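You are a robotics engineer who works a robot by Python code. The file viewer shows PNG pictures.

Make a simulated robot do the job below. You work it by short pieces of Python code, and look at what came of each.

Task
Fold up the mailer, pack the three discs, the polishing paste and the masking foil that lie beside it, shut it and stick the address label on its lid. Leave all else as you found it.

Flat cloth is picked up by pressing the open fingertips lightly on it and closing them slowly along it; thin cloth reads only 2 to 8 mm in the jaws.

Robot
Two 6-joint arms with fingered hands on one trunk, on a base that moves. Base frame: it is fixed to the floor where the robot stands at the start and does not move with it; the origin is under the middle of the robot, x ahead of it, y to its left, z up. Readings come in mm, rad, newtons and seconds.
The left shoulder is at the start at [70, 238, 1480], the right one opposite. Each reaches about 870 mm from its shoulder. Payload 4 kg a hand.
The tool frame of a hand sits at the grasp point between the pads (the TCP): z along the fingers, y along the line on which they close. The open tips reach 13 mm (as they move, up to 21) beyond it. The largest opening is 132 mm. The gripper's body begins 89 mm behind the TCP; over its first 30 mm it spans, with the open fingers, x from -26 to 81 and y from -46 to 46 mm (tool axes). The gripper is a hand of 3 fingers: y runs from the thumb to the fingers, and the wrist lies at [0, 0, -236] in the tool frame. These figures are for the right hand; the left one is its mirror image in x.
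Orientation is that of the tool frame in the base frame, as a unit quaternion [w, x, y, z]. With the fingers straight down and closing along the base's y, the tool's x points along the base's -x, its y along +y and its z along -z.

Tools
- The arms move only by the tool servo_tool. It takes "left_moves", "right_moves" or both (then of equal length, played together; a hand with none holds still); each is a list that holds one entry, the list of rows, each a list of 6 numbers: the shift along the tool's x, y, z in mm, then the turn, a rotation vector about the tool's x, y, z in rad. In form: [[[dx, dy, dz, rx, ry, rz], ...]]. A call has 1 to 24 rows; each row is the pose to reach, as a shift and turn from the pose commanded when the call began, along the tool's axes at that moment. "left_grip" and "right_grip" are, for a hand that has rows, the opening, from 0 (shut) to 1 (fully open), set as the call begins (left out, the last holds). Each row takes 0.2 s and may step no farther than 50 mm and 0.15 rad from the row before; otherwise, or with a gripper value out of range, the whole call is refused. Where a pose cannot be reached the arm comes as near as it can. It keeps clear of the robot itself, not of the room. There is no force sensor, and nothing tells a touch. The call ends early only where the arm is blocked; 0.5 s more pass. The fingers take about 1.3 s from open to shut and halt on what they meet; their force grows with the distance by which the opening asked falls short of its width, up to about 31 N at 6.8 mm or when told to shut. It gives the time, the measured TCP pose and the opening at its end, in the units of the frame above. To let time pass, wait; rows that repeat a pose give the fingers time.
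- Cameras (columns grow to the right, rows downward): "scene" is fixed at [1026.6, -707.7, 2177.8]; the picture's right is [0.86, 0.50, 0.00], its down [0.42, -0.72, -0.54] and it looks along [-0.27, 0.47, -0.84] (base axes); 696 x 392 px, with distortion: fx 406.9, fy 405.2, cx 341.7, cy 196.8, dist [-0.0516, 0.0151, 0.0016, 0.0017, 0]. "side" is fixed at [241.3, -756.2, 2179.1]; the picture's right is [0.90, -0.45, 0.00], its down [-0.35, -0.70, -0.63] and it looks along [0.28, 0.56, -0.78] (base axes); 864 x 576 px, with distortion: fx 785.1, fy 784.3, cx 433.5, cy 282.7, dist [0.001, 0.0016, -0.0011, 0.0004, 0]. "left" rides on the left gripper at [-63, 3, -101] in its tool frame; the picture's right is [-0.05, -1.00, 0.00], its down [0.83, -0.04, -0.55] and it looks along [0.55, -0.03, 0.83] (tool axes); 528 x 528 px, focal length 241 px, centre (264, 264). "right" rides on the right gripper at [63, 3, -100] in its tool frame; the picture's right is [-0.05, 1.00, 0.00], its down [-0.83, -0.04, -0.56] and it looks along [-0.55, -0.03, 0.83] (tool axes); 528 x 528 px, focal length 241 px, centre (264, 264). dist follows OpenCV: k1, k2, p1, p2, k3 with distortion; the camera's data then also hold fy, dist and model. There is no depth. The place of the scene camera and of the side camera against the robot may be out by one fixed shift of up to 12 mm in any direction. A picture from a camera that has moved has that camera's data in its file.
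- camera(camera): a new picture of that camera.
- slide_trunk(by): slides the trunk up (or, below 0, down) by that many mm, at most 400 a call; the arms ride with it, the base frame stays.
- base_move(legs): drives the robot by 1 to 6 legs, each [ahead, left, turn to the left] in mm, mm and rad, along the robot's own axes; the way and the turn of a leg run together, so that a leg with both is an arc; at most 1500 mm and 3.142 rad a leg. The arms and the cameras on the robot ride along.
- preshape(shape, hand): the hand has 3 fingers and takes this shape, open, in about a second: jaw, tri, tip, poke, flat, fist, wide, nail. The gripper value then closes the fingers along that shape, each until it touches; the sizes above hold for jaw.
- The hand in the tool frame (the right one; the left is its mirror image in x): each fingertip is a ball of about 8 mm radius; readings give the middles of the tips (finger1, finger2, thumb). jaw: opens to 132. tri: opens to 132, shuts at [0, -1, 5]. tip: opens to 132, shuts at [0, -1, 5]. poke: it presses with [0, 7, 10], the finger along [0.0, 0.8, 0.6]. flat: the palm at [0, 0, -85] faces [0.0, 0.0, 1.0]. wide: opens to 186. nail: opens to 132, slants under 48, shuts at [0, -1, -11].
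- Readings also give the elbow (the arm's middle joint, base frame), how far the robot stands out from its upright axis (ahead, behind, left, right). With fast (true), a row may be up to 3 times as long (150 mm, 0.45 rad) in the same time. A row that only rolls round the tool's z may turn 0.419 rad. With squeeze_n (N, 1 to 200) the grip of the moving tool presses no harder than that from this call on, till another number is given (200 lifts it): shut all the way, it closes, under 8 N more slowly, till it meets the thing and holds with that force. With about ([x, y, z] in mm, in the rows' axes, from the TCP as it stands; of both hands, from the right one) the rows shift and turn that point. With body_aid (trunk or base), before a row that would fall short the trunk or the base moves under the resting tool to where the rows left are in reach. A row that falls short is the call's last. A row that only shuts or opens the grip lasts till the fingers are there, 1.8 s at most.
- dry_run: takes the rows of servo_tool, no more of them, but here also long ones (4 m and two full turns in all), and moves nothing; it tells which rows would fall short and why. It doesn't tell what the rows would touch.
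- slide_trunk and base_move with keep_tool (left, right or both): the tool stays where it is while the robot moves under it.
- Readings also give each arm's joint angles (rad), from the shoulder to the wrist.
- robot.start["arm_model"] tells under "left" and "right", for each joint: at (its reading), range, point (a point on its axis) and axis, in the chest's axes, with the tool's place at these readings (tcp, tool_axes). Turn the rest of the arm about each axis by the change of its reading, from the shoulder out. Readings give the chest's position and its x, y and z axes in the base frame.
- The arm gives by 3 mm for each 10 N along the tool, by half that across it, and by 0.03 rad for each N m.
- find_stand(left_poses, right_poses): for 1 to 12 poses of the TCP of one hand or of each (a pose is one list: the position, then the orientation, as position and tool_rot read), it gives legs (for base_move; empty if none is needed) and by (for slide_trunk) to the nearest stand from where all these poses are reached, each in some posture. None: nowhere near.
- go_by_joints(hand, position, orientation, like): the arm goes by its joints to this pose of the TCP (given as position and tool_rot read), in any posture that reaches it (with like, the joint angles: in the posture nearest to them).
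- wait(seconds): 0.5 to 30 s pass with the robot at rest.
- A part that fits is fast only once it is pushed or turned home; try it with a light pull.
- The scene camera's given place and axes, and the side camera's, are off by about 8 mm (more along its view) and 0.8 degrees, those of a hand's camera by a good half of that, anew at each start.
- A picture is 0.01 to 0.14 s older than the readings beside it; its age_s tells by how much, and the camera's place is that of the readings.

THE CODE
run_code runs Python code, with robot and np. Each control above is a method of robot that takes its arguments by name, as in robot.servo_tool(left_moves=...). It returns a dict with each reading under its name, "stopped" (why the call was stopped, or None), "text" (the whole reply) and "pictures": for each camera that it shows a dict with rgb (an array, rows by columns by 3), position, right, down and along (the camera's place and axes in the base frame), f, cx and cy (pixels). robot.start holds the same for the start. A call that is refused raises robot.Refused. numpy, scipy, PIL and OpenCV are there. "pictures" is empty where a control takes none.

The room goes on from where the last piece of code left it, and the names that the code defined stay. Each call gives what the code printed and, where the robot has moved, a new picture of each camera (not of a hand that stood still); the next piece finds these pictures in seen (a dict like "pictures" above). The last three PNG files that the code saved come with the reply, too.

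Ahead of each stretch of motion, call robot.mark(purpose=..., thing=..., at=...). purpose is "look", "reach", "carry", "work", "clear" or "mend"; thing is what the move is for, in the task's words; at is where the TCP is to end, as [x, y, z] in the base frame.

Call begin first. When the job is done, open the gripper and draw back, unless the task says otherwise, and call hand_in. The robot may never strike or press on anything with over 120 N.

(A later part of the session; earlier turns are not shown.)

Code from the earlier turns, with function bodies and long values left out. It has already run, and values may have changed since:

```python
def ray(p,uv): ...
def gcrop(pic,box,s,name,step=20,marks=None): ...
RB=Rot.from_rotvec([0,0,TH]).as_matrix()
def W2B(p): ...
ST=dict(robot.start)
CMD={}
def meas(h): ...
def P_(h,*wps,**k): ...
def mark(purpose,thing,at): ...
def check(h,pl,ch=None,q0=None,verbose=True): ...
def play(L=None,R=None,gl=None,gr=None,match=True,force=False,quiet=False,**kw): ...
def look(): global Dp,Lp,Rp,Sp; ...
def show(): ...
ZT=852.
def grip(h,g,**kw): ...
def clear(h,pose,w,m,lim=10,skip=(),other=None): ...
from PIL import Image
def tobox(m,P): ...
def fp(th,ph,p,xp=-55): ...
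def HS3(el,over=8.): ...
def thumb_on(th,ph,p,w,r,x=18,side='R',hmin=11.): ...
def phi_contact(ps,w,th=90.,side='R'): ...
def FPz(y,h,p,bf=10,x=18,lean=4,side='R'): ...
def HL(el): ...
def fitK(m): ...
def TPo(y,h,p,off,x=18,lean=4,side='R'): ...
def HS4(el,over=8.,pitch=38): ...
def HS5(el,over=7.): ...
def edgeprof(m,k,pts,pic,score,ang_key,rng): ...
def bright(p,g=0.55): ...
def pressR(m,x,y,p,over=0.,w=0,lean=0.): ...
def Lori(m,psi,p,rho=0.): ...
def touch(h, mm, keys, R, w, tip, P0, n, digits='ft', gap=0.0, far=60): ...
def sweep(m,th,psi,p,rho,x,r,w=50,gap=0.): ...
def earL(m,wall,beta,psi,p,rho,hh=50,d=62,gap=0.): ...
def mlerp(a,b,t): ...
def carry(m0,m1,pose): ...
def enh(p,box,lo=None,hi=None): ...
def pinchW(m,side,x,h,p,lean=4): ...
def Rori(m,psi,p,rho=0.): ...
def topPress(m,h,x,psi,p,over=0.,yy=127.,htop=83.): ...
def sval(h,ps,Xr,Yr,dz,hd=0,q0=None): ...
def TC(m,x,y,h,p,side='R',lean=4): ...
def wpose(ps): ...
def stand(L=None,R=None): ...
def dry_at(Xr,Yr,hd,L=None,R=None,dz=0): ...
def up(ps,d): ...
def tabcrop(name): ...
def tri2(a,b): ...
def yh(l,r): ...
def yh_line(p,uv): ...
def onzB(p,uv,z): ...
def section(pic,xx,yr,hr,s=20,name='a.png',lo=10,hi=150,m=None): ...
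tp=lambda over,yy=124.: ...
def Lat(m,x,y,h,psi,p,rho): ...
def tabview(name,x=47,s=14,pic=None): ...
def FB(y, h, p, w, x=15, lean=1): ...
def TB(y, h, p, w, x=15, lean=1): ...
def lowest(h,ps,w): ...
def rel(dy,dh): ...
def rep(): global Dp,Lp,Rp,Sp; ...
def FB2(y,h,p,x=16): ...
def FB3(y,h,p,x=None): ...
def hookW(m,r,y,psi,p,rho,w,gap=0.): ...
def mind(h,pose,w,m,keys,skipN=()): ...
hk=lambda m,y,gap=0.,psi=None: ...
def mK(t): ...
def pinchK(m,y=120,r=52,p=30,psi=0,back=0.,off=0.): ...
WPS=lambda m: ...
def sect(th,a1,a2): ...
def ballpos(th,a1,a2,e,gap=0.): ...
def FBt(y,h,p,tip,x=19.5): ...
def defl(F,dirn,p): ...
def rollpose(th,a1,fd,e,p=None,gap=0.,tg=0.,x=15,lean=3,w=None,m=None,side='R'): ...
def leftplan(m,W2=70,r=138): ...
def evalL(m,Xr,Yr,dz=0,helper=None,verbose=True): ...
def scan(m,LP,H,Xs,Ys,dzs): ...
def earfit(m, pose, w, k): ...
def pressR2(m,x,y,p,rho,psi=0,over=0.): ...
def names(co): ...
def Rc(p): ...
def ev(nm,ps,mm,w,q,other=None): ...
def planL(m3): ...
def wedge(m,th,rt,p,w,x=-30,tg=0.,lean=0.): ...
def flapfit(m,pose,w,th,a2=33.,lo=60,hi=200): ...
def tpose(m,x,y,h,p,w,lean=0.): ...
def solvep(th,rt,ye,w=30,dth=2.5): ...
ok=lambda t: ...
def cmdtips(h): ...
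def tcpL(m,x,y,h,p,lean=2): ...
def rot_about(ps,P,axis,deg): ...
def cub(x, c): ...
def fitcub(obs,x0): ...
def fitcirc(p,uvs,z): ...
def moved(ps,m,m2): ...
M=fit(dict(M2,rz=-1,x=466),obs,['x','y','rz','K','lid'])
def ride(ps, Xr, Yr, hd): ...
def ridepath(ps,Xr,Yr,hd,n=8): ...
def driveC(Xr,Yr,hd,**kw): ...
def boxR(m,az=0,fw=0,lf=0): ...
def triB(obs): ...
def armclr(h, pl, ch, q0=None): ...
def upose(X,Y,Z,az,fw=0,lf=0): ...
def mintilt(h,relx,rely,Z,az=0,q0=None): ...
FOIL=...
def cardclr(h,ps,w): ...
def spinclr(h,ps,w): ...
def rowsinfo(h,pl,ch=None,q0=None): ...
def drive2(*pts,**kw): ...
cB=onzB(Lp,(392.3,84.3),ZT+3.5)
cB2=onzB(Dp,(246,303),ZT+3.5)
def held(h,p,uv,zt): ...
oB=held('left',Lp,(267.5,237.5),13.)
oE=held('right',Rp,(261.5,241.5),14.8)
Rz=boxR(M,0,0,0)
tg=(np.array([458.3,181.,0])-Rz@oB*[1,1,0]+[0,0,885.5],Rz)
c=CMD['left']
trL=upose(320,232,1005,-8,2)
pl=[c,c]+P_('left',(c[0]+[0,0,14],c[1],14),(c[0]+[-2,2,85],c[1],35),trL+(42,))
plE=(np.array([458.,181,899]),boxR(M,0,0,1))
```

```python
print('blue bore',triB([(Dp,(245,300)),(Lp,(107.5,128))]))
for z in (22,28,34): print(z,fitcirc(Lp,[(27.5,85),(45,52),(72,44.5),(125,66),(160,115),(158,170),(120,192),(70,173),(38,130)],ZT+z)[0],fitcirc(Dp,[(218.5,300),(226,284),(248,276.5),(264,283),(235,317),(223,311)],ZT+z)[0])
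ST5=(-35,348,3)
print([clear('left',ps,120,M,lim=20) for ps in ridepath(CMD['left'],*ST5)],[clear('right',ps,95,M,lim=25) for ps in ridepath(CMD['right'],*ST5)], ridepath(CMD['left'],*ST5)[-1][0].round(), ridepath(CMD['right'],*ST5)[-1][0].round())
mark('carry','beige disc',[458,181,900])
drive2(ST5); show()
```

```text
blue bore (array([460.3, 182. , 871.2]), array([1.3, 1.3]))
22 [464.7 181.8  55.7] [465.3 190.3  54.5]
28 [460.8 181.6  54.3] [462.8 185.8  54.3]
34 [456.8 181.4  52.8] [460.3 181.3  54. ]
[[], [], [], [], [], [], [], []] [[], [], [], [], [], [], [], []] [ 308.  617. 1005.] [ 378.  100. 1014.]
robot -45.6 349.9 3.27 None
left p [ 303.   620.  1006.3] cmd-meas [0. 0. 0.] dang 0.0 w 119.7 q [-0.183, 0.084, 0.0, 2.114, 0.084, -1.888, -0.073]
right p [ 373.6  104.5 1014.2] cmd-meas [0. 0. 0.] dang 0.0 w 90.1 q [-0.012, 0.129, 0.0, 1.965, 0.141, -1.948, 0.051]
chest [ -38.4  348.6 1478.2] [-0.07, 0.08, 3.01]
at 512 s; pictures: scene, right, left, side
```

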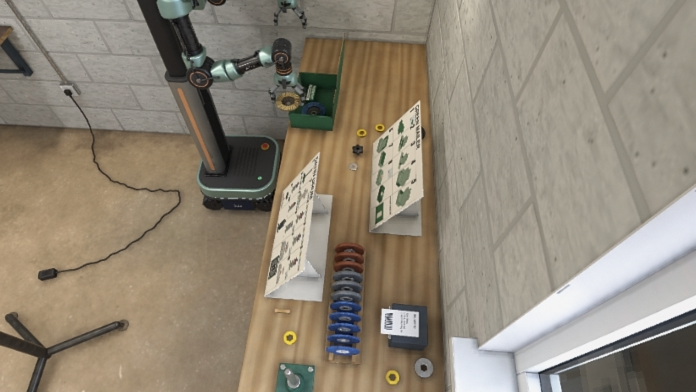

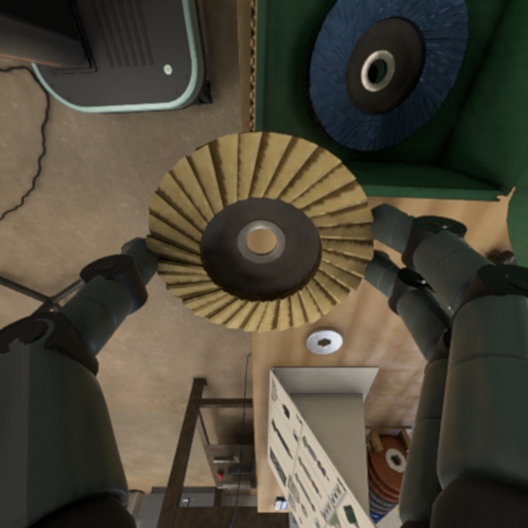

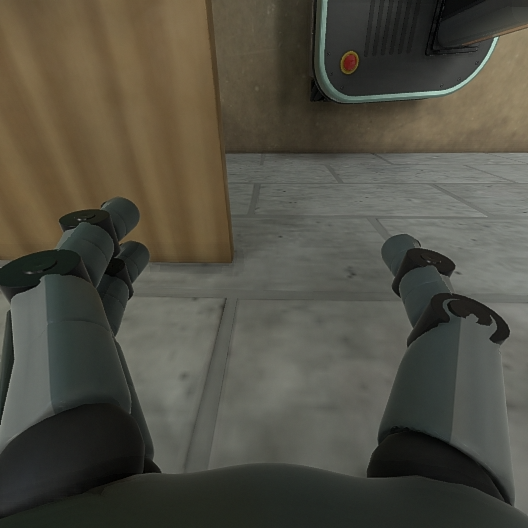

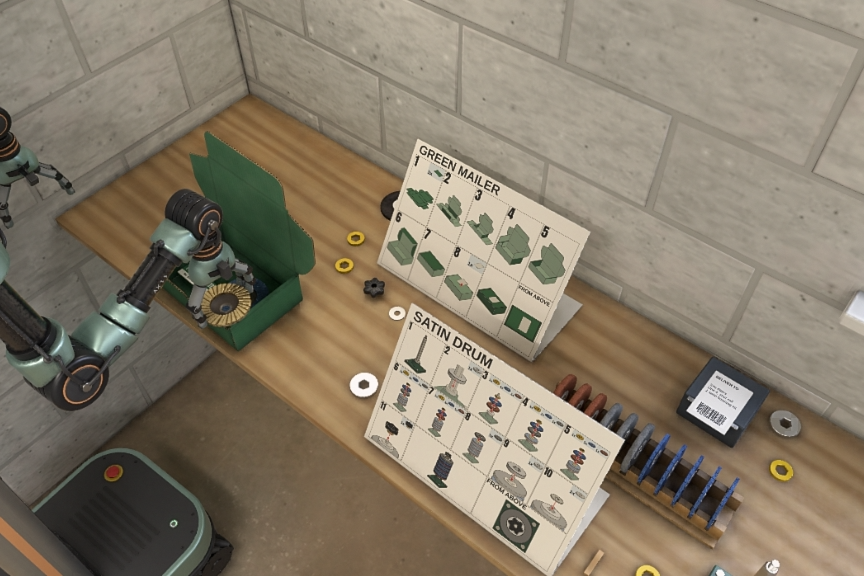

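```python
Rz=boxR(M,0,0,1)
tg=(np.array([459.,181.5,0])-Rz@oE*[1,1,0]+[0,0,900.5],Rz)
pr=P_('right',(tg[0]+[-10,-10,85],Rz,40),(tg[0]+[0,0,50],Rz,30),(tg[0]+[0,0,20],Rz,30),tg+(10,))
print([clear('right',ps,92,M,lim=10,skip=('base',)) for ps in pr])
mark('carry','beige disc',tg[0])
play(R=pr); look(); print(ST['right_fingertips'])
Image.fromarray(np.clip(Rp['rgb']*1.4,0,255).astype(np.uint8)).resize((792,792),Image.LANCZOS).save('r0.png')
c=CMD['right']; trR=upose(352,120,1005,2,2)
pr=[c,c]+P_('right',(c[0]+[0,0,14],c[1],14),(c[0]+[-2,-2,70],c[1],35),trR+(42,))
mark('clear','beige disc',trR[0])
play(R=pr,gr=116/132); look()
gcrop(np.clip(Dp['rgb']*1.8,0,255).astype(np.uint8),(140,200,320,360),6,'d.png',step=10)
```

```text
[[], [], [], [], [], [], [], []]
left p [ 303.4  620.1 1006.8] cmd-meas [-0.4 -0.2 -0.5] dang 0.0 w 119.7 q [-0.185, 0.084, 0.0, 2.115, 0.084, -1.888, -0.073]
right p [458.2 180.6 900.8] cmd-meas [-0.7  0.9 -0.3] dang 0.2 w 90.0 q [0.234, -0.091, 0.0, 1.309, -0.07, -1.541, 0.11]
chest [ -38.3  349.1 1479.6] [-0.03, 0.07, 3.0]
[[12.3, 52.7, 4.2], [-12.5, 53.1, 5.0], [-0.4, -56.8, 4.2]]
left p [ 302.1  620.6 1005.2] cmd-meas [ 0.8 -0.6  1.1] dang 0.2 w 119.7 q [-0.182, 0.082, 0.0, 2.112, 0.084, -1.89, -0.073]
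right p [ 349.7  119.2 1005.3] cmd-meas [ 2.3  0.8 -0.3] dang 0.2 w 117.0 q [-0.117, 0.059, 0.0, 2.047, 0.059, -1.894, 0.042]
chest [ -37.9  348.6 1478.9] [-0.01, 0.09, 3.0]
at 517 s; pictures: scene, right, side, r0.png, d.png
```

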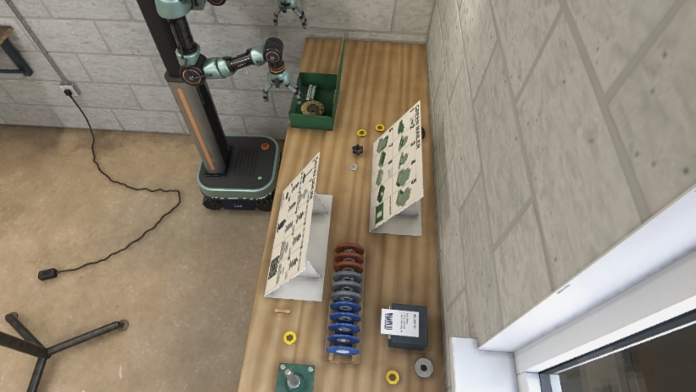

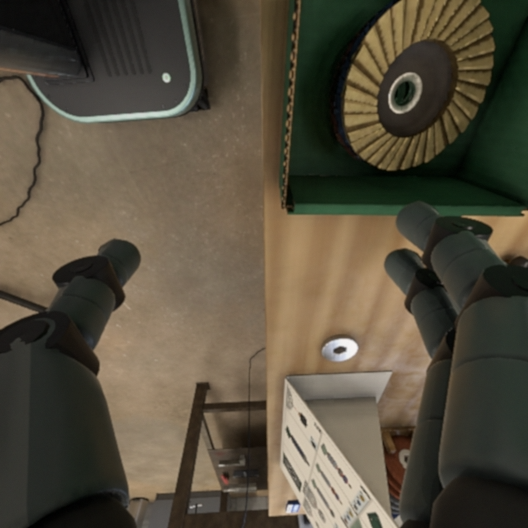

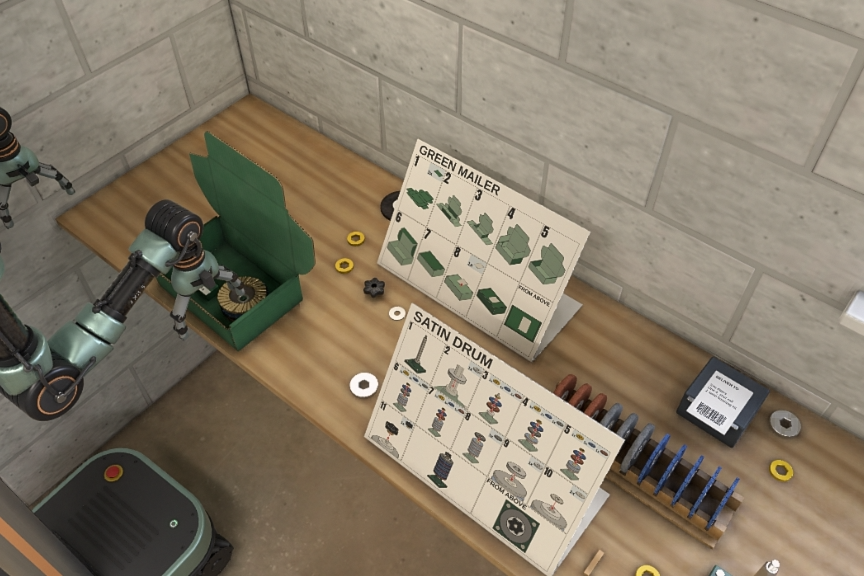

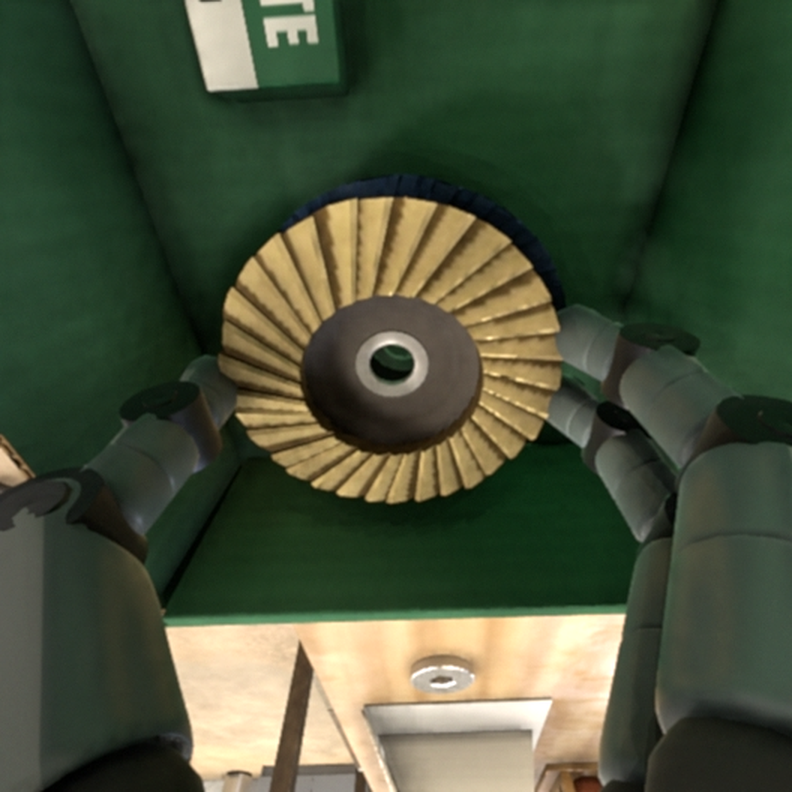

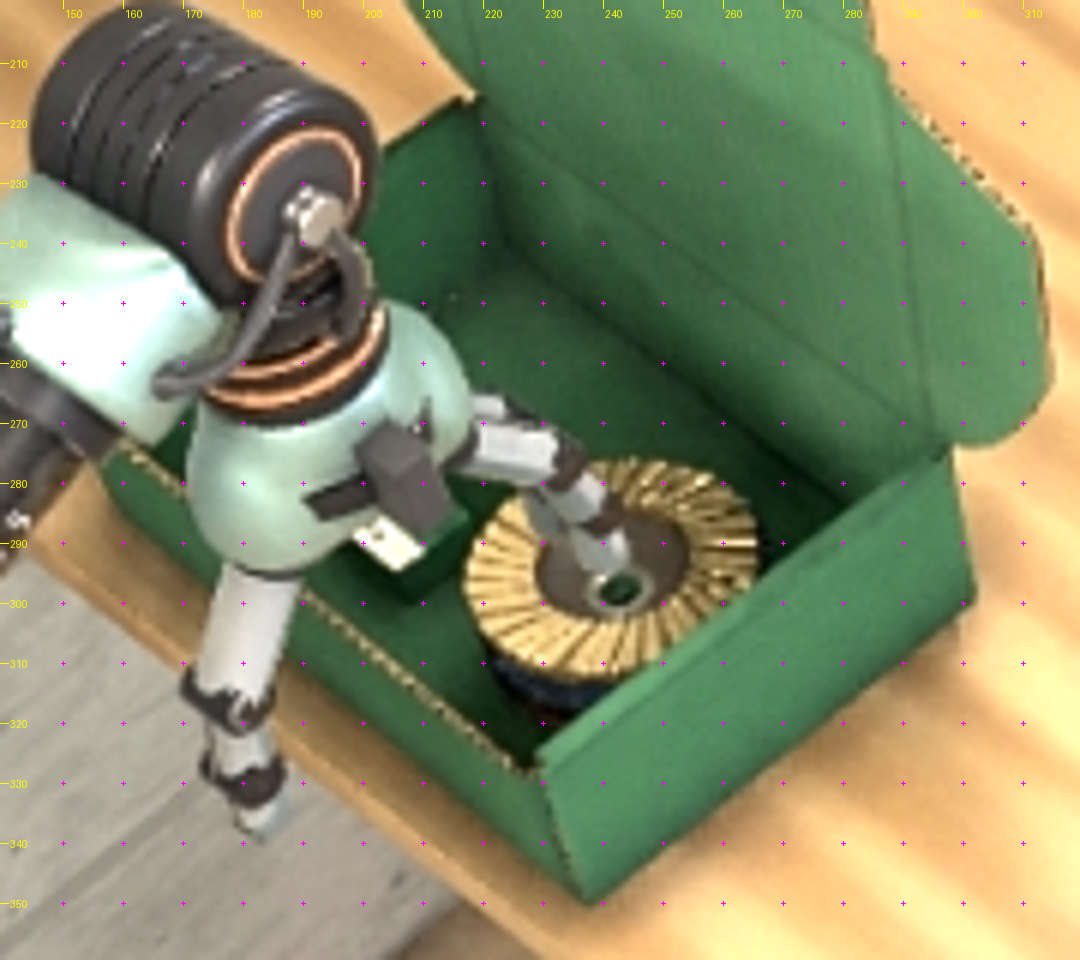

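```python
mark('reach','masking foil',[448.7,-1044,865])
drive2((-35,-805,0)); show(); look()
Image.fromarray(Rp['rgb']).resize((1056,1056),Image.LANCZOS).save('r.png')
```

```text
robot -46.4 -801.8 -1.02 None
left p [ 319.5 -556.2 1005.6] cmd-meas [0. 0. 0.] dang 0.0 w 119.7 q [-0.183, 0.082, 0.0, 2.114, 0.082, -1.89, -0.073]
right p [  332.3 -1060.4  1004.3] cmd-meas [0. 0. 0.] dang 0.0 w 117.0 q [-0.115, 0.059, 0.0, 2.046, 0.061, -1.894, 0.044]
chest [ -40.7 -803.5 1478.9] [0.1, 0.05, -0.91]
at 523 s; pictures: scene, right, left, side, r.png
```

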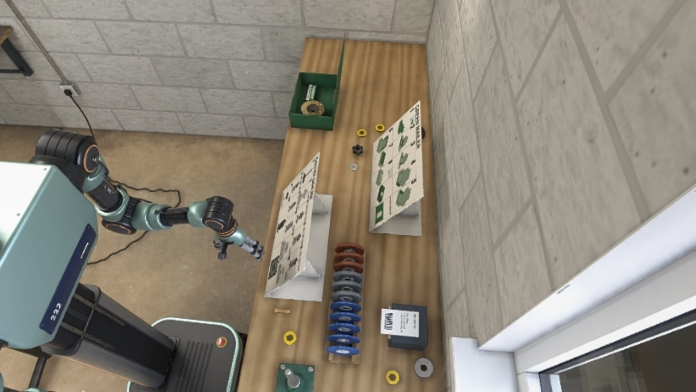

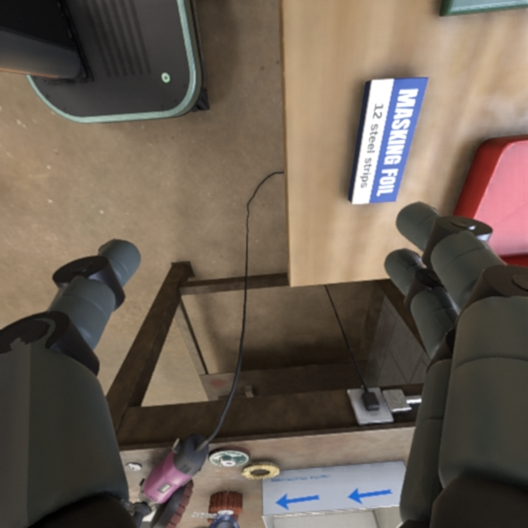

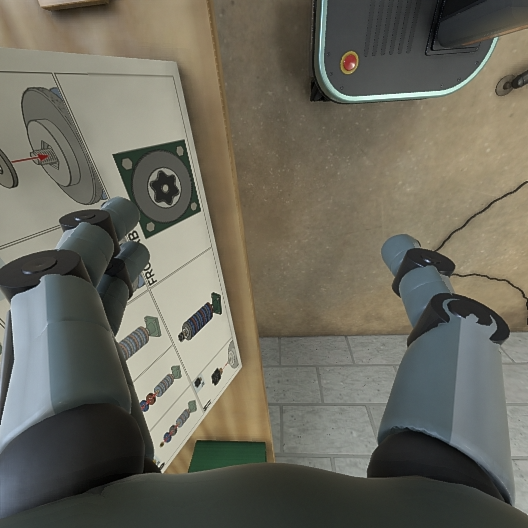

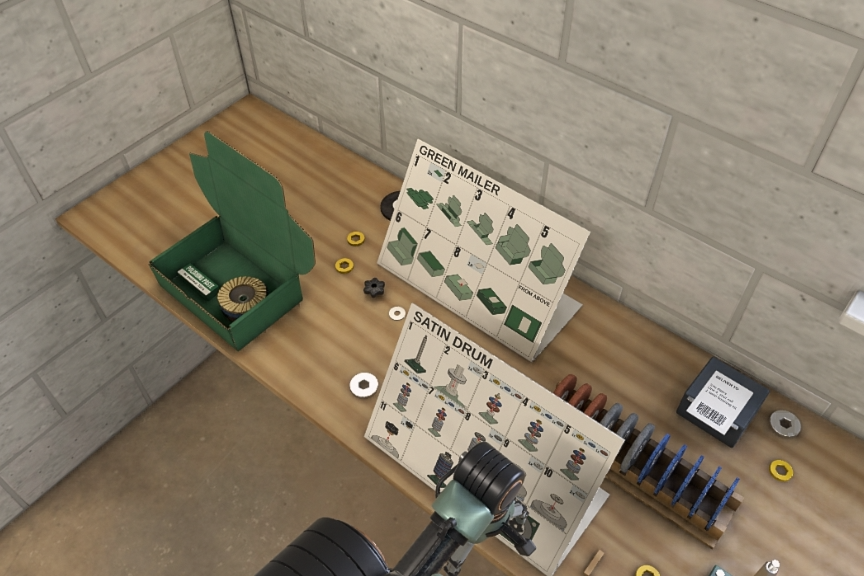

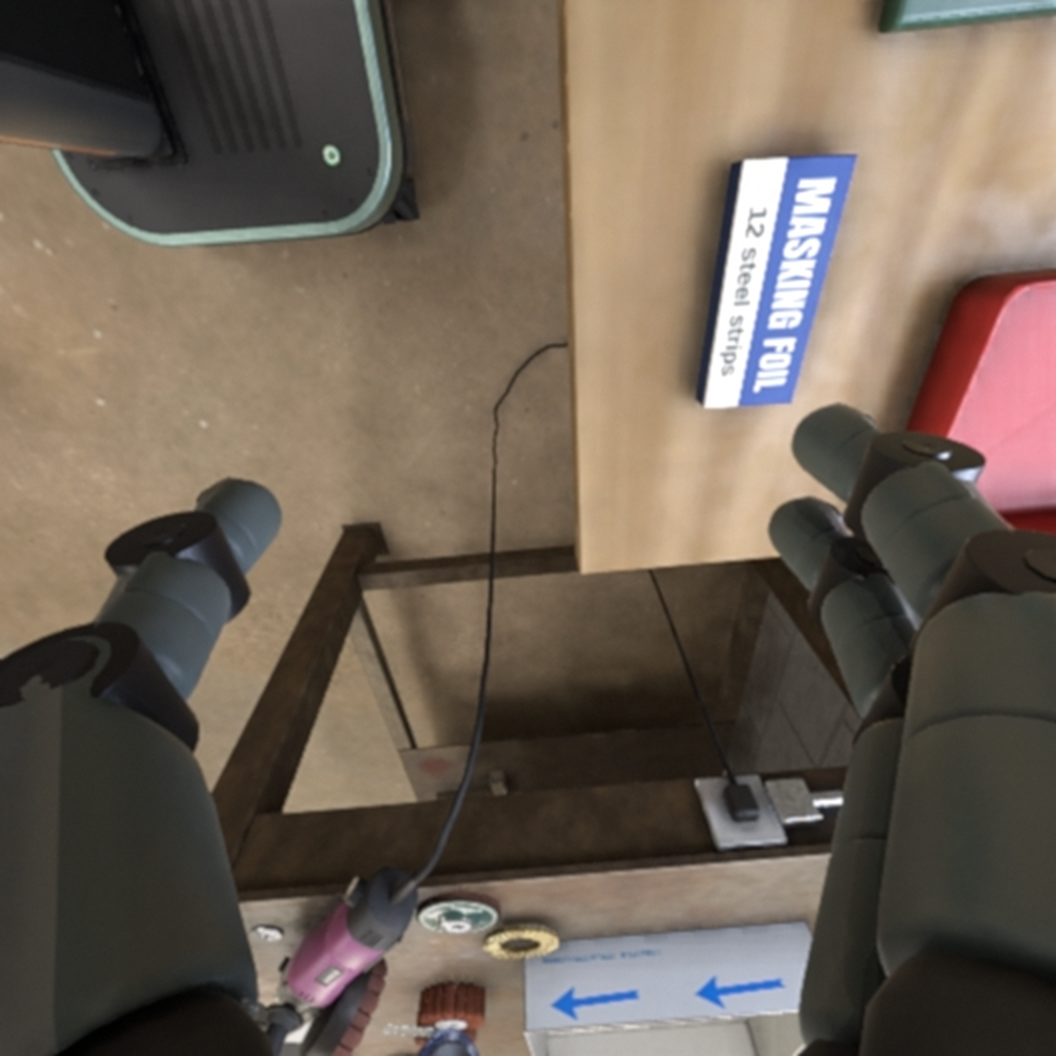

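```python
FOIL=fitcub([(Rp,(-1,1,1),(371.3,79.5)),(Rp,(1,1,1),(428,77.3)),(Rp,(-1,-1,1),(351.7,204)),(Rp,(1,-1,1),(395.7,201.3)),(Rp,(-1,1,0),(365.5,81.5)),(Rp,(-1,-1,0),(348.3,200))],FOIL)
gF=upose(FOIL[0]+0.5,FOIL[1],ZT+13.2,FOIL[2])
pr=P_('right',(gF[0]+[-12,-2,70],gF[1],38),(gF[0]+[0,0,28],gF[1],25),gF+(12,))
mark('reach','masking foil',gF[0])
play(R=pr,gr=70/132); look()
Image.fromarray(Rp['rgb']).resize((792,792),Image.LANCZOS).save('r.png')
```

```text
[  449.8 -1044.     -1.7    44.9   100.7    11.7] [ 0.1  0.7  0.  -0.4  0.1 -0.1 -0.1 -0.   0.1 -0.2 -0.3  0.1]
left p [ 319.7 -553.7 1006. ] cmd-meas [-0.2 -2.5 -0.4] dang 0.3 w 119.7 q [-0.185, 0.084, 0.0, 2.115, 0.084, -1.888, -0.073]
right p [  449.5 -1041.5   865.2] cmd-meas [ 0.8 -2.6 -0. ] dang 0.4 w 69.9 q [0.281, -0.014, 0.0, 1.136, -0.017, -1.419, 0.021]
chest [ -40.6 -800.4 1479.6] [-0.01, 0.1, -0.91]
at 525 s; pictures: scene, right, side, r.png
```

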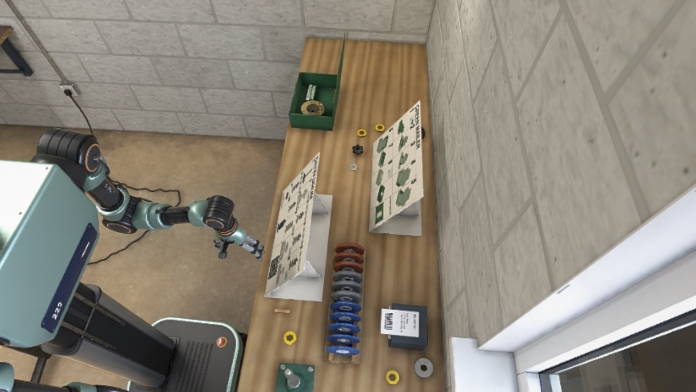

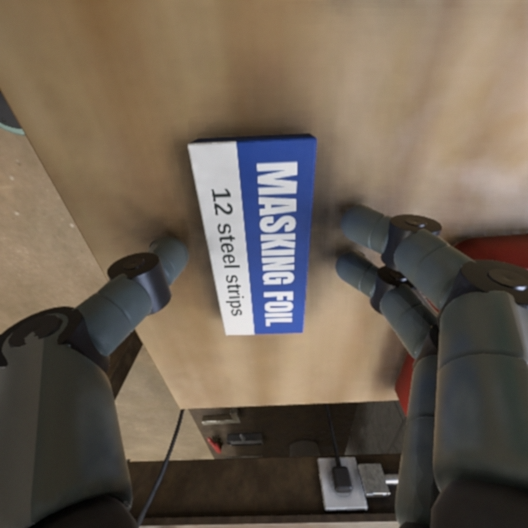

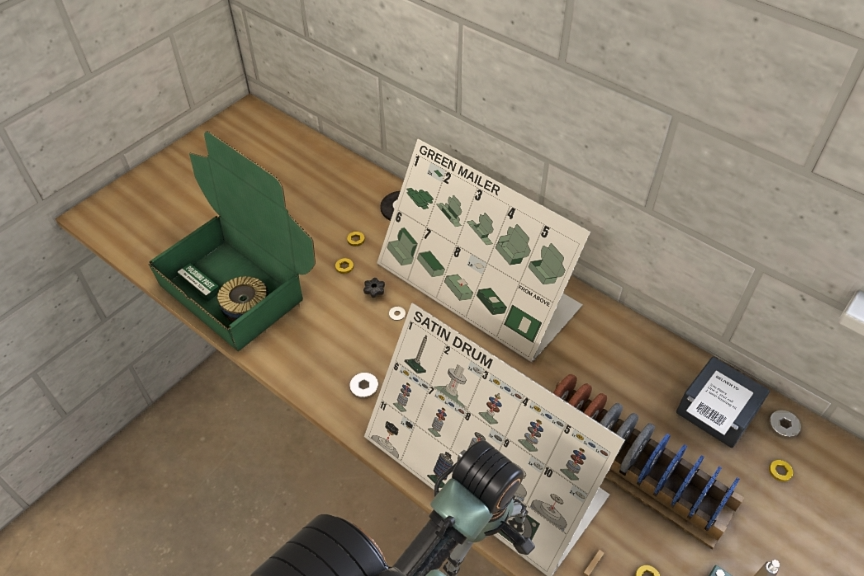

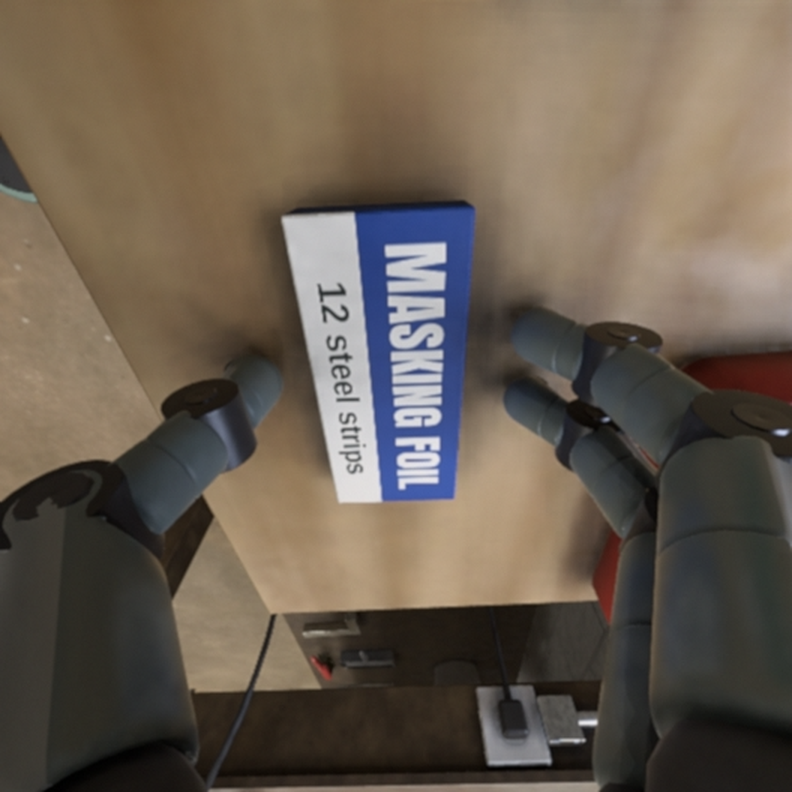

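```python
mark('reach','masking foil',gF[0])
grip('right',0,squeeze_n=20); zF=meas('right')[0][2]-ZT; print(zF)
c=CMD['right']; trR=upose(335,-1052,1000,-1.7,0)
mark('carry','masking foil',trR[0])
play(R=P_('right',(c[0]+[0,0,22],c[1],11),(c[0]+[-25,0,80],c[1],32),trR+(40,))); look(); print(ST['right_fingertips'])
Image.fromarray(Rp['rgb']).resize((792,792),Image.LANCZOS).save('r.png')
```

```text
right width 40.6 [[12.3, 29.3, 5.3], [-12.3, 28.8, 5.1], [0.8, -28.3, 4.1]] None
12.800000000000182
left p [ 320.6 -554.  1004.9] cmd-meas [-1.1 -2.2  0.7] dang 0.1 w 119.7 q [-0.182, 0.082, 0.0, 2.112, 0.084, -1.89, -0.073]
right p [  333.7 -1049.    998.6] cmd-meas [ 1.3 -3.   1.4] dang 0.4 w 40.2 q [-0.087, 0.01, 0.0, 2.004, 0.005, -1.918, 0.017]
chest [ -40.7 -800.7 1479.5] [0.0, 0.1, -0.9]
[[11.3, 28.0, 5.3], [-11.3, 28.4, 5.1], [0.8, -28.3, 4.1]]
at 529 s; pictures: scene, right, side, r.png
```

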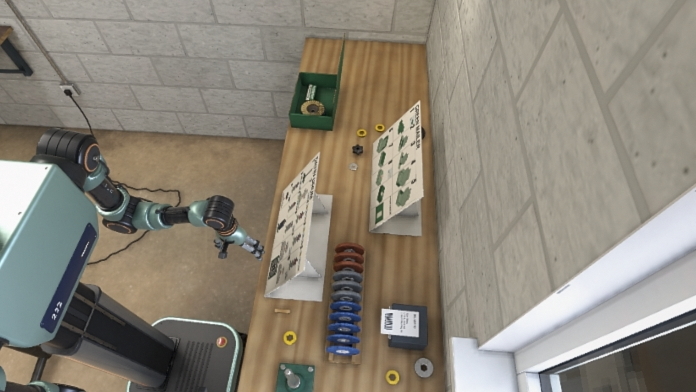

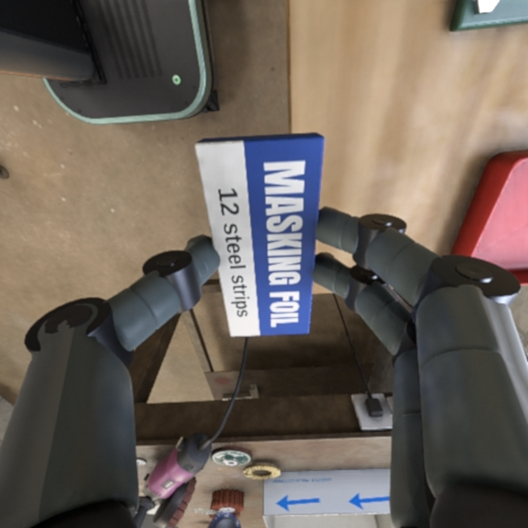

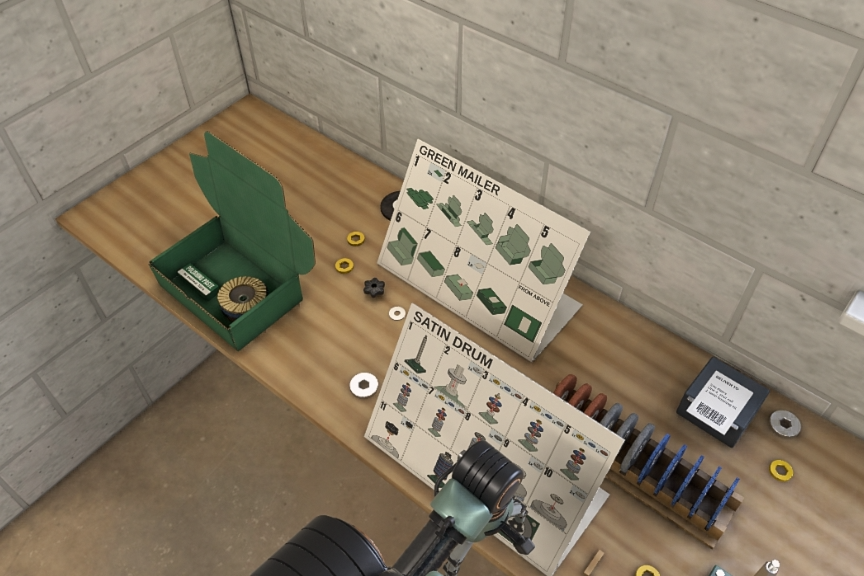

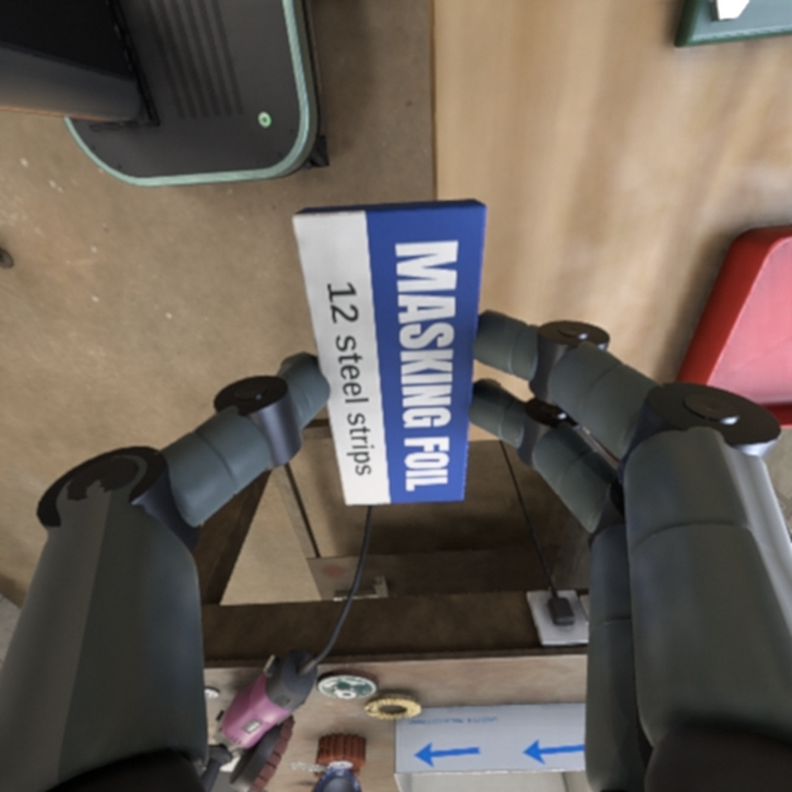

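```python
mark('carry','masking foil',[459,184,917])
drive2((-45,340,4)); show(); look()
Image.fromarray(np.clip(Rp['rgb']*1.3,0,255).astype(np.uint8)).resize((1056,1056),Image.LANCZOS).save('r.png')
gcrop(np.clip(Sp['rgb']*1.8,0,255).astype(np.uint8),(280,60,350,140),12,'s.png',step=10)
```

```text
robot -43.5 328.2 4.07 None
left p [ 294.4  604.9 1005.5] cmd-meas [0. 0. 0.] dang 0.0 w 119.7 q [-0.183, 0.084, 0.0, 2.114, 0.084, -1.888, -0.073]
right p [351.2 115.1 999.2] cmd-meas [0. 0. 0.] dang 0.0 w 40.2 q [-0.087, 0.007, 0.0, 2.005, 0.003, -1.92, 0.016]
chest [ -42.   327.7 1479.4] [-0.08, 0.08, 4.15]
at 535 s; pictures: scene, right, left, side, r.png, s.png
```

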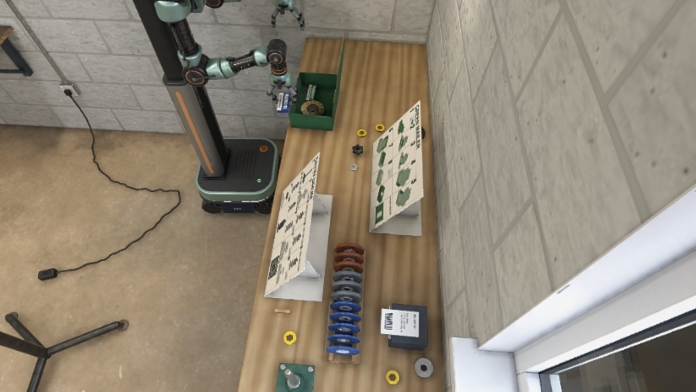

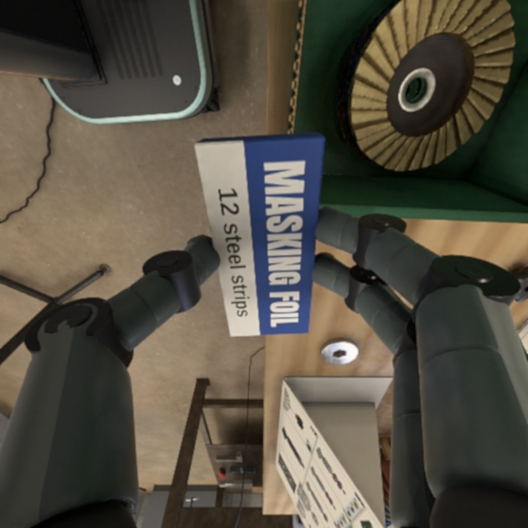

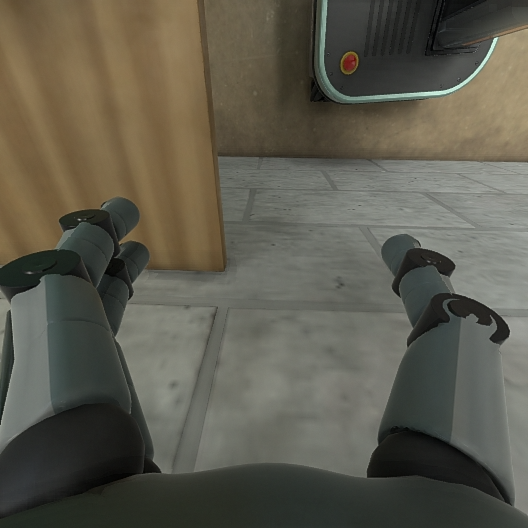

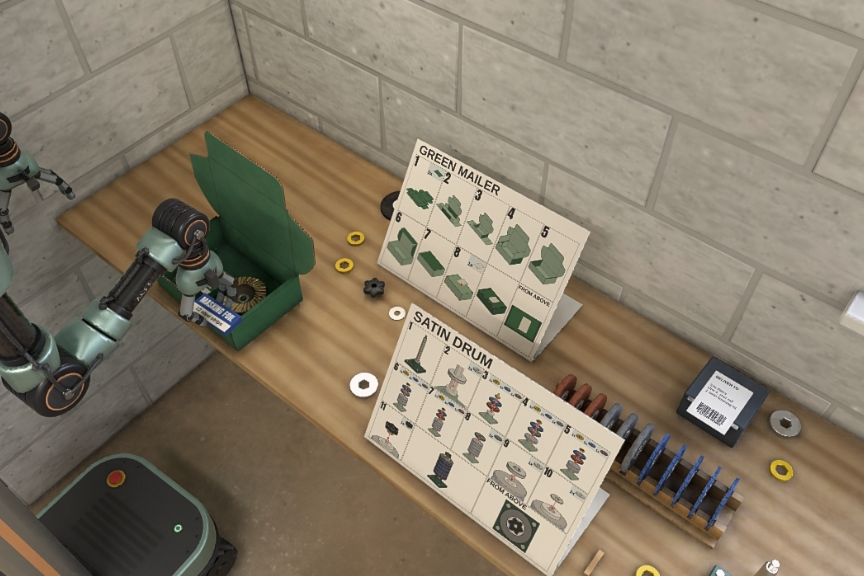

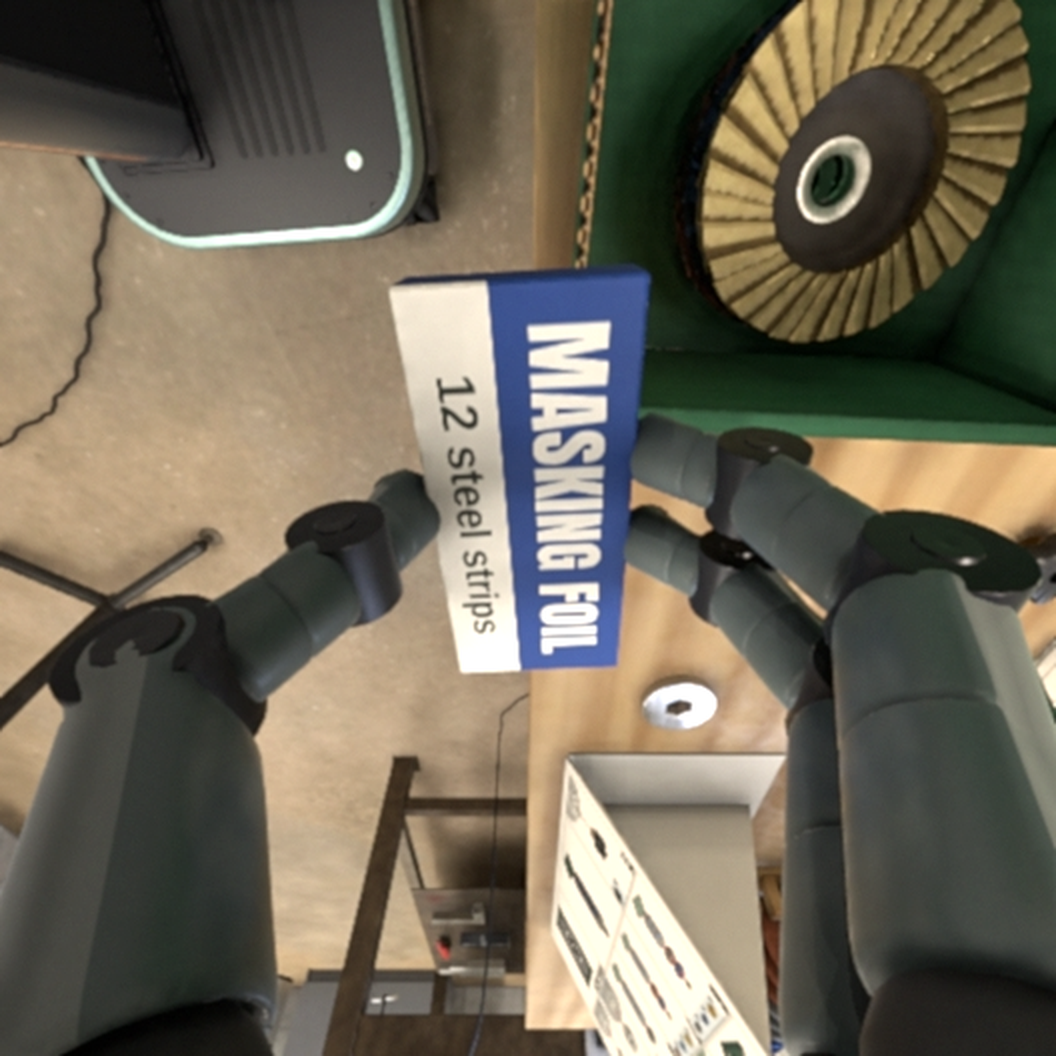

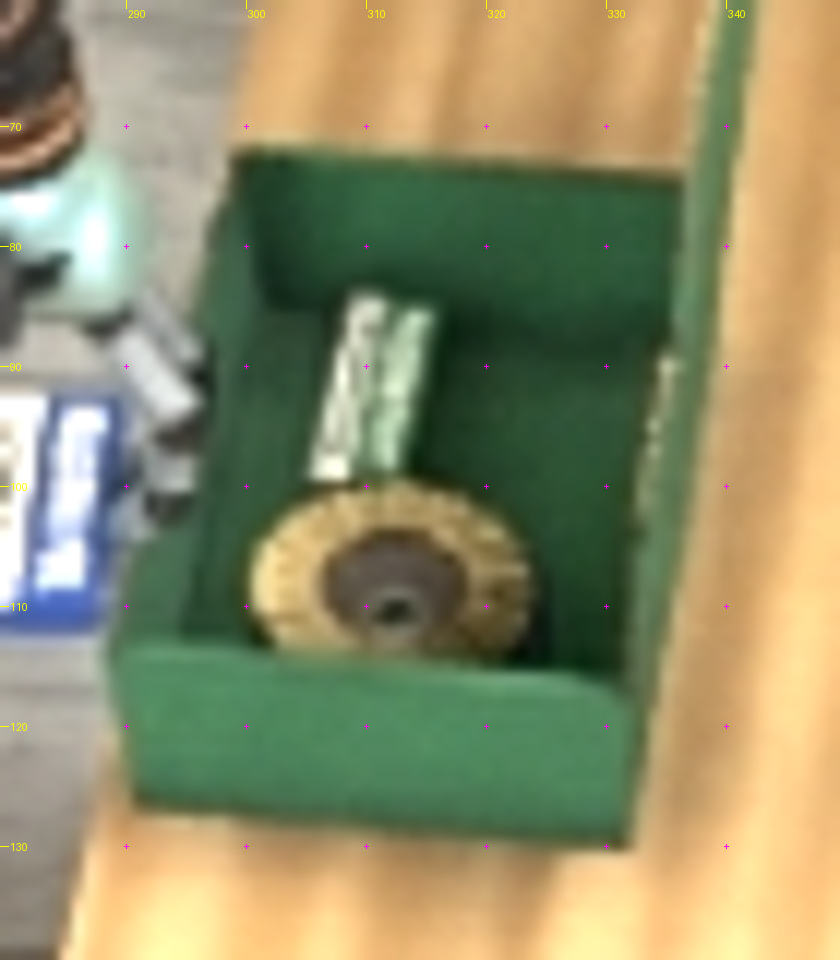

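```python
for z in (46,52,58): print(z,fitcirc(Rp,[(351,105),(362,55),(400,3),(508,3),(515,45),(497,105),(455,155),(405,171),(362,148)],ZT+z)[0])
Rz=boxR(M,0,0,2)
tg=(np.array([457.5,186.,ZT+52+zF]),Rz); print(tobox(M,tg[0]).round(1))
pr=P_('right',(tg[0]+[-12,-10,66],Rz,40),(tg[0]+[0,0,40],Rz,28),(tg[0]+[0,0,18],Rz,25),tg+(9,))
mark('carry','masking foil',tg[0])
play(R=pr); look(); print(ST['right_fingertips'])
Image.fromarray(np.clip(Rp['rgb']*1.3,0,255).astype(np.uint8)).resize((792,792),Image.LANCZOS).save('r.png')
```

```text
46 [460.4 180.8  50.7]
52 [457.1 180.6  49.2]
58 [453.8 180.4  47.6]
[ -2.6 -51.6  63.9]
left p [ 295.1  605.4 1005.8] cmd-meas [-0.7 -0.6 -0.3] dang 0.1 w 119.7 q [-0.185, 0.084, 0.0, 2.115, 0.084, -1.888, -0.073]
right p [458.5 183.4 917. ] cmd-meas [-1.   2.6 -0.2] dang 0.3 w 40.2 q [0.232, -0.122, 0.0, 1.358, -0.08, -1.585, 0.136]
chest [ -40.2  325.8 1479.6] [-0.02, 0.11, 4.15]
[[11.3, 28.0, 5.3], [-11.3, 28.4, 5.1], [0.8, -28.3, 4.1]]
at 537 s; pictures: scene, right, side, r.png
```

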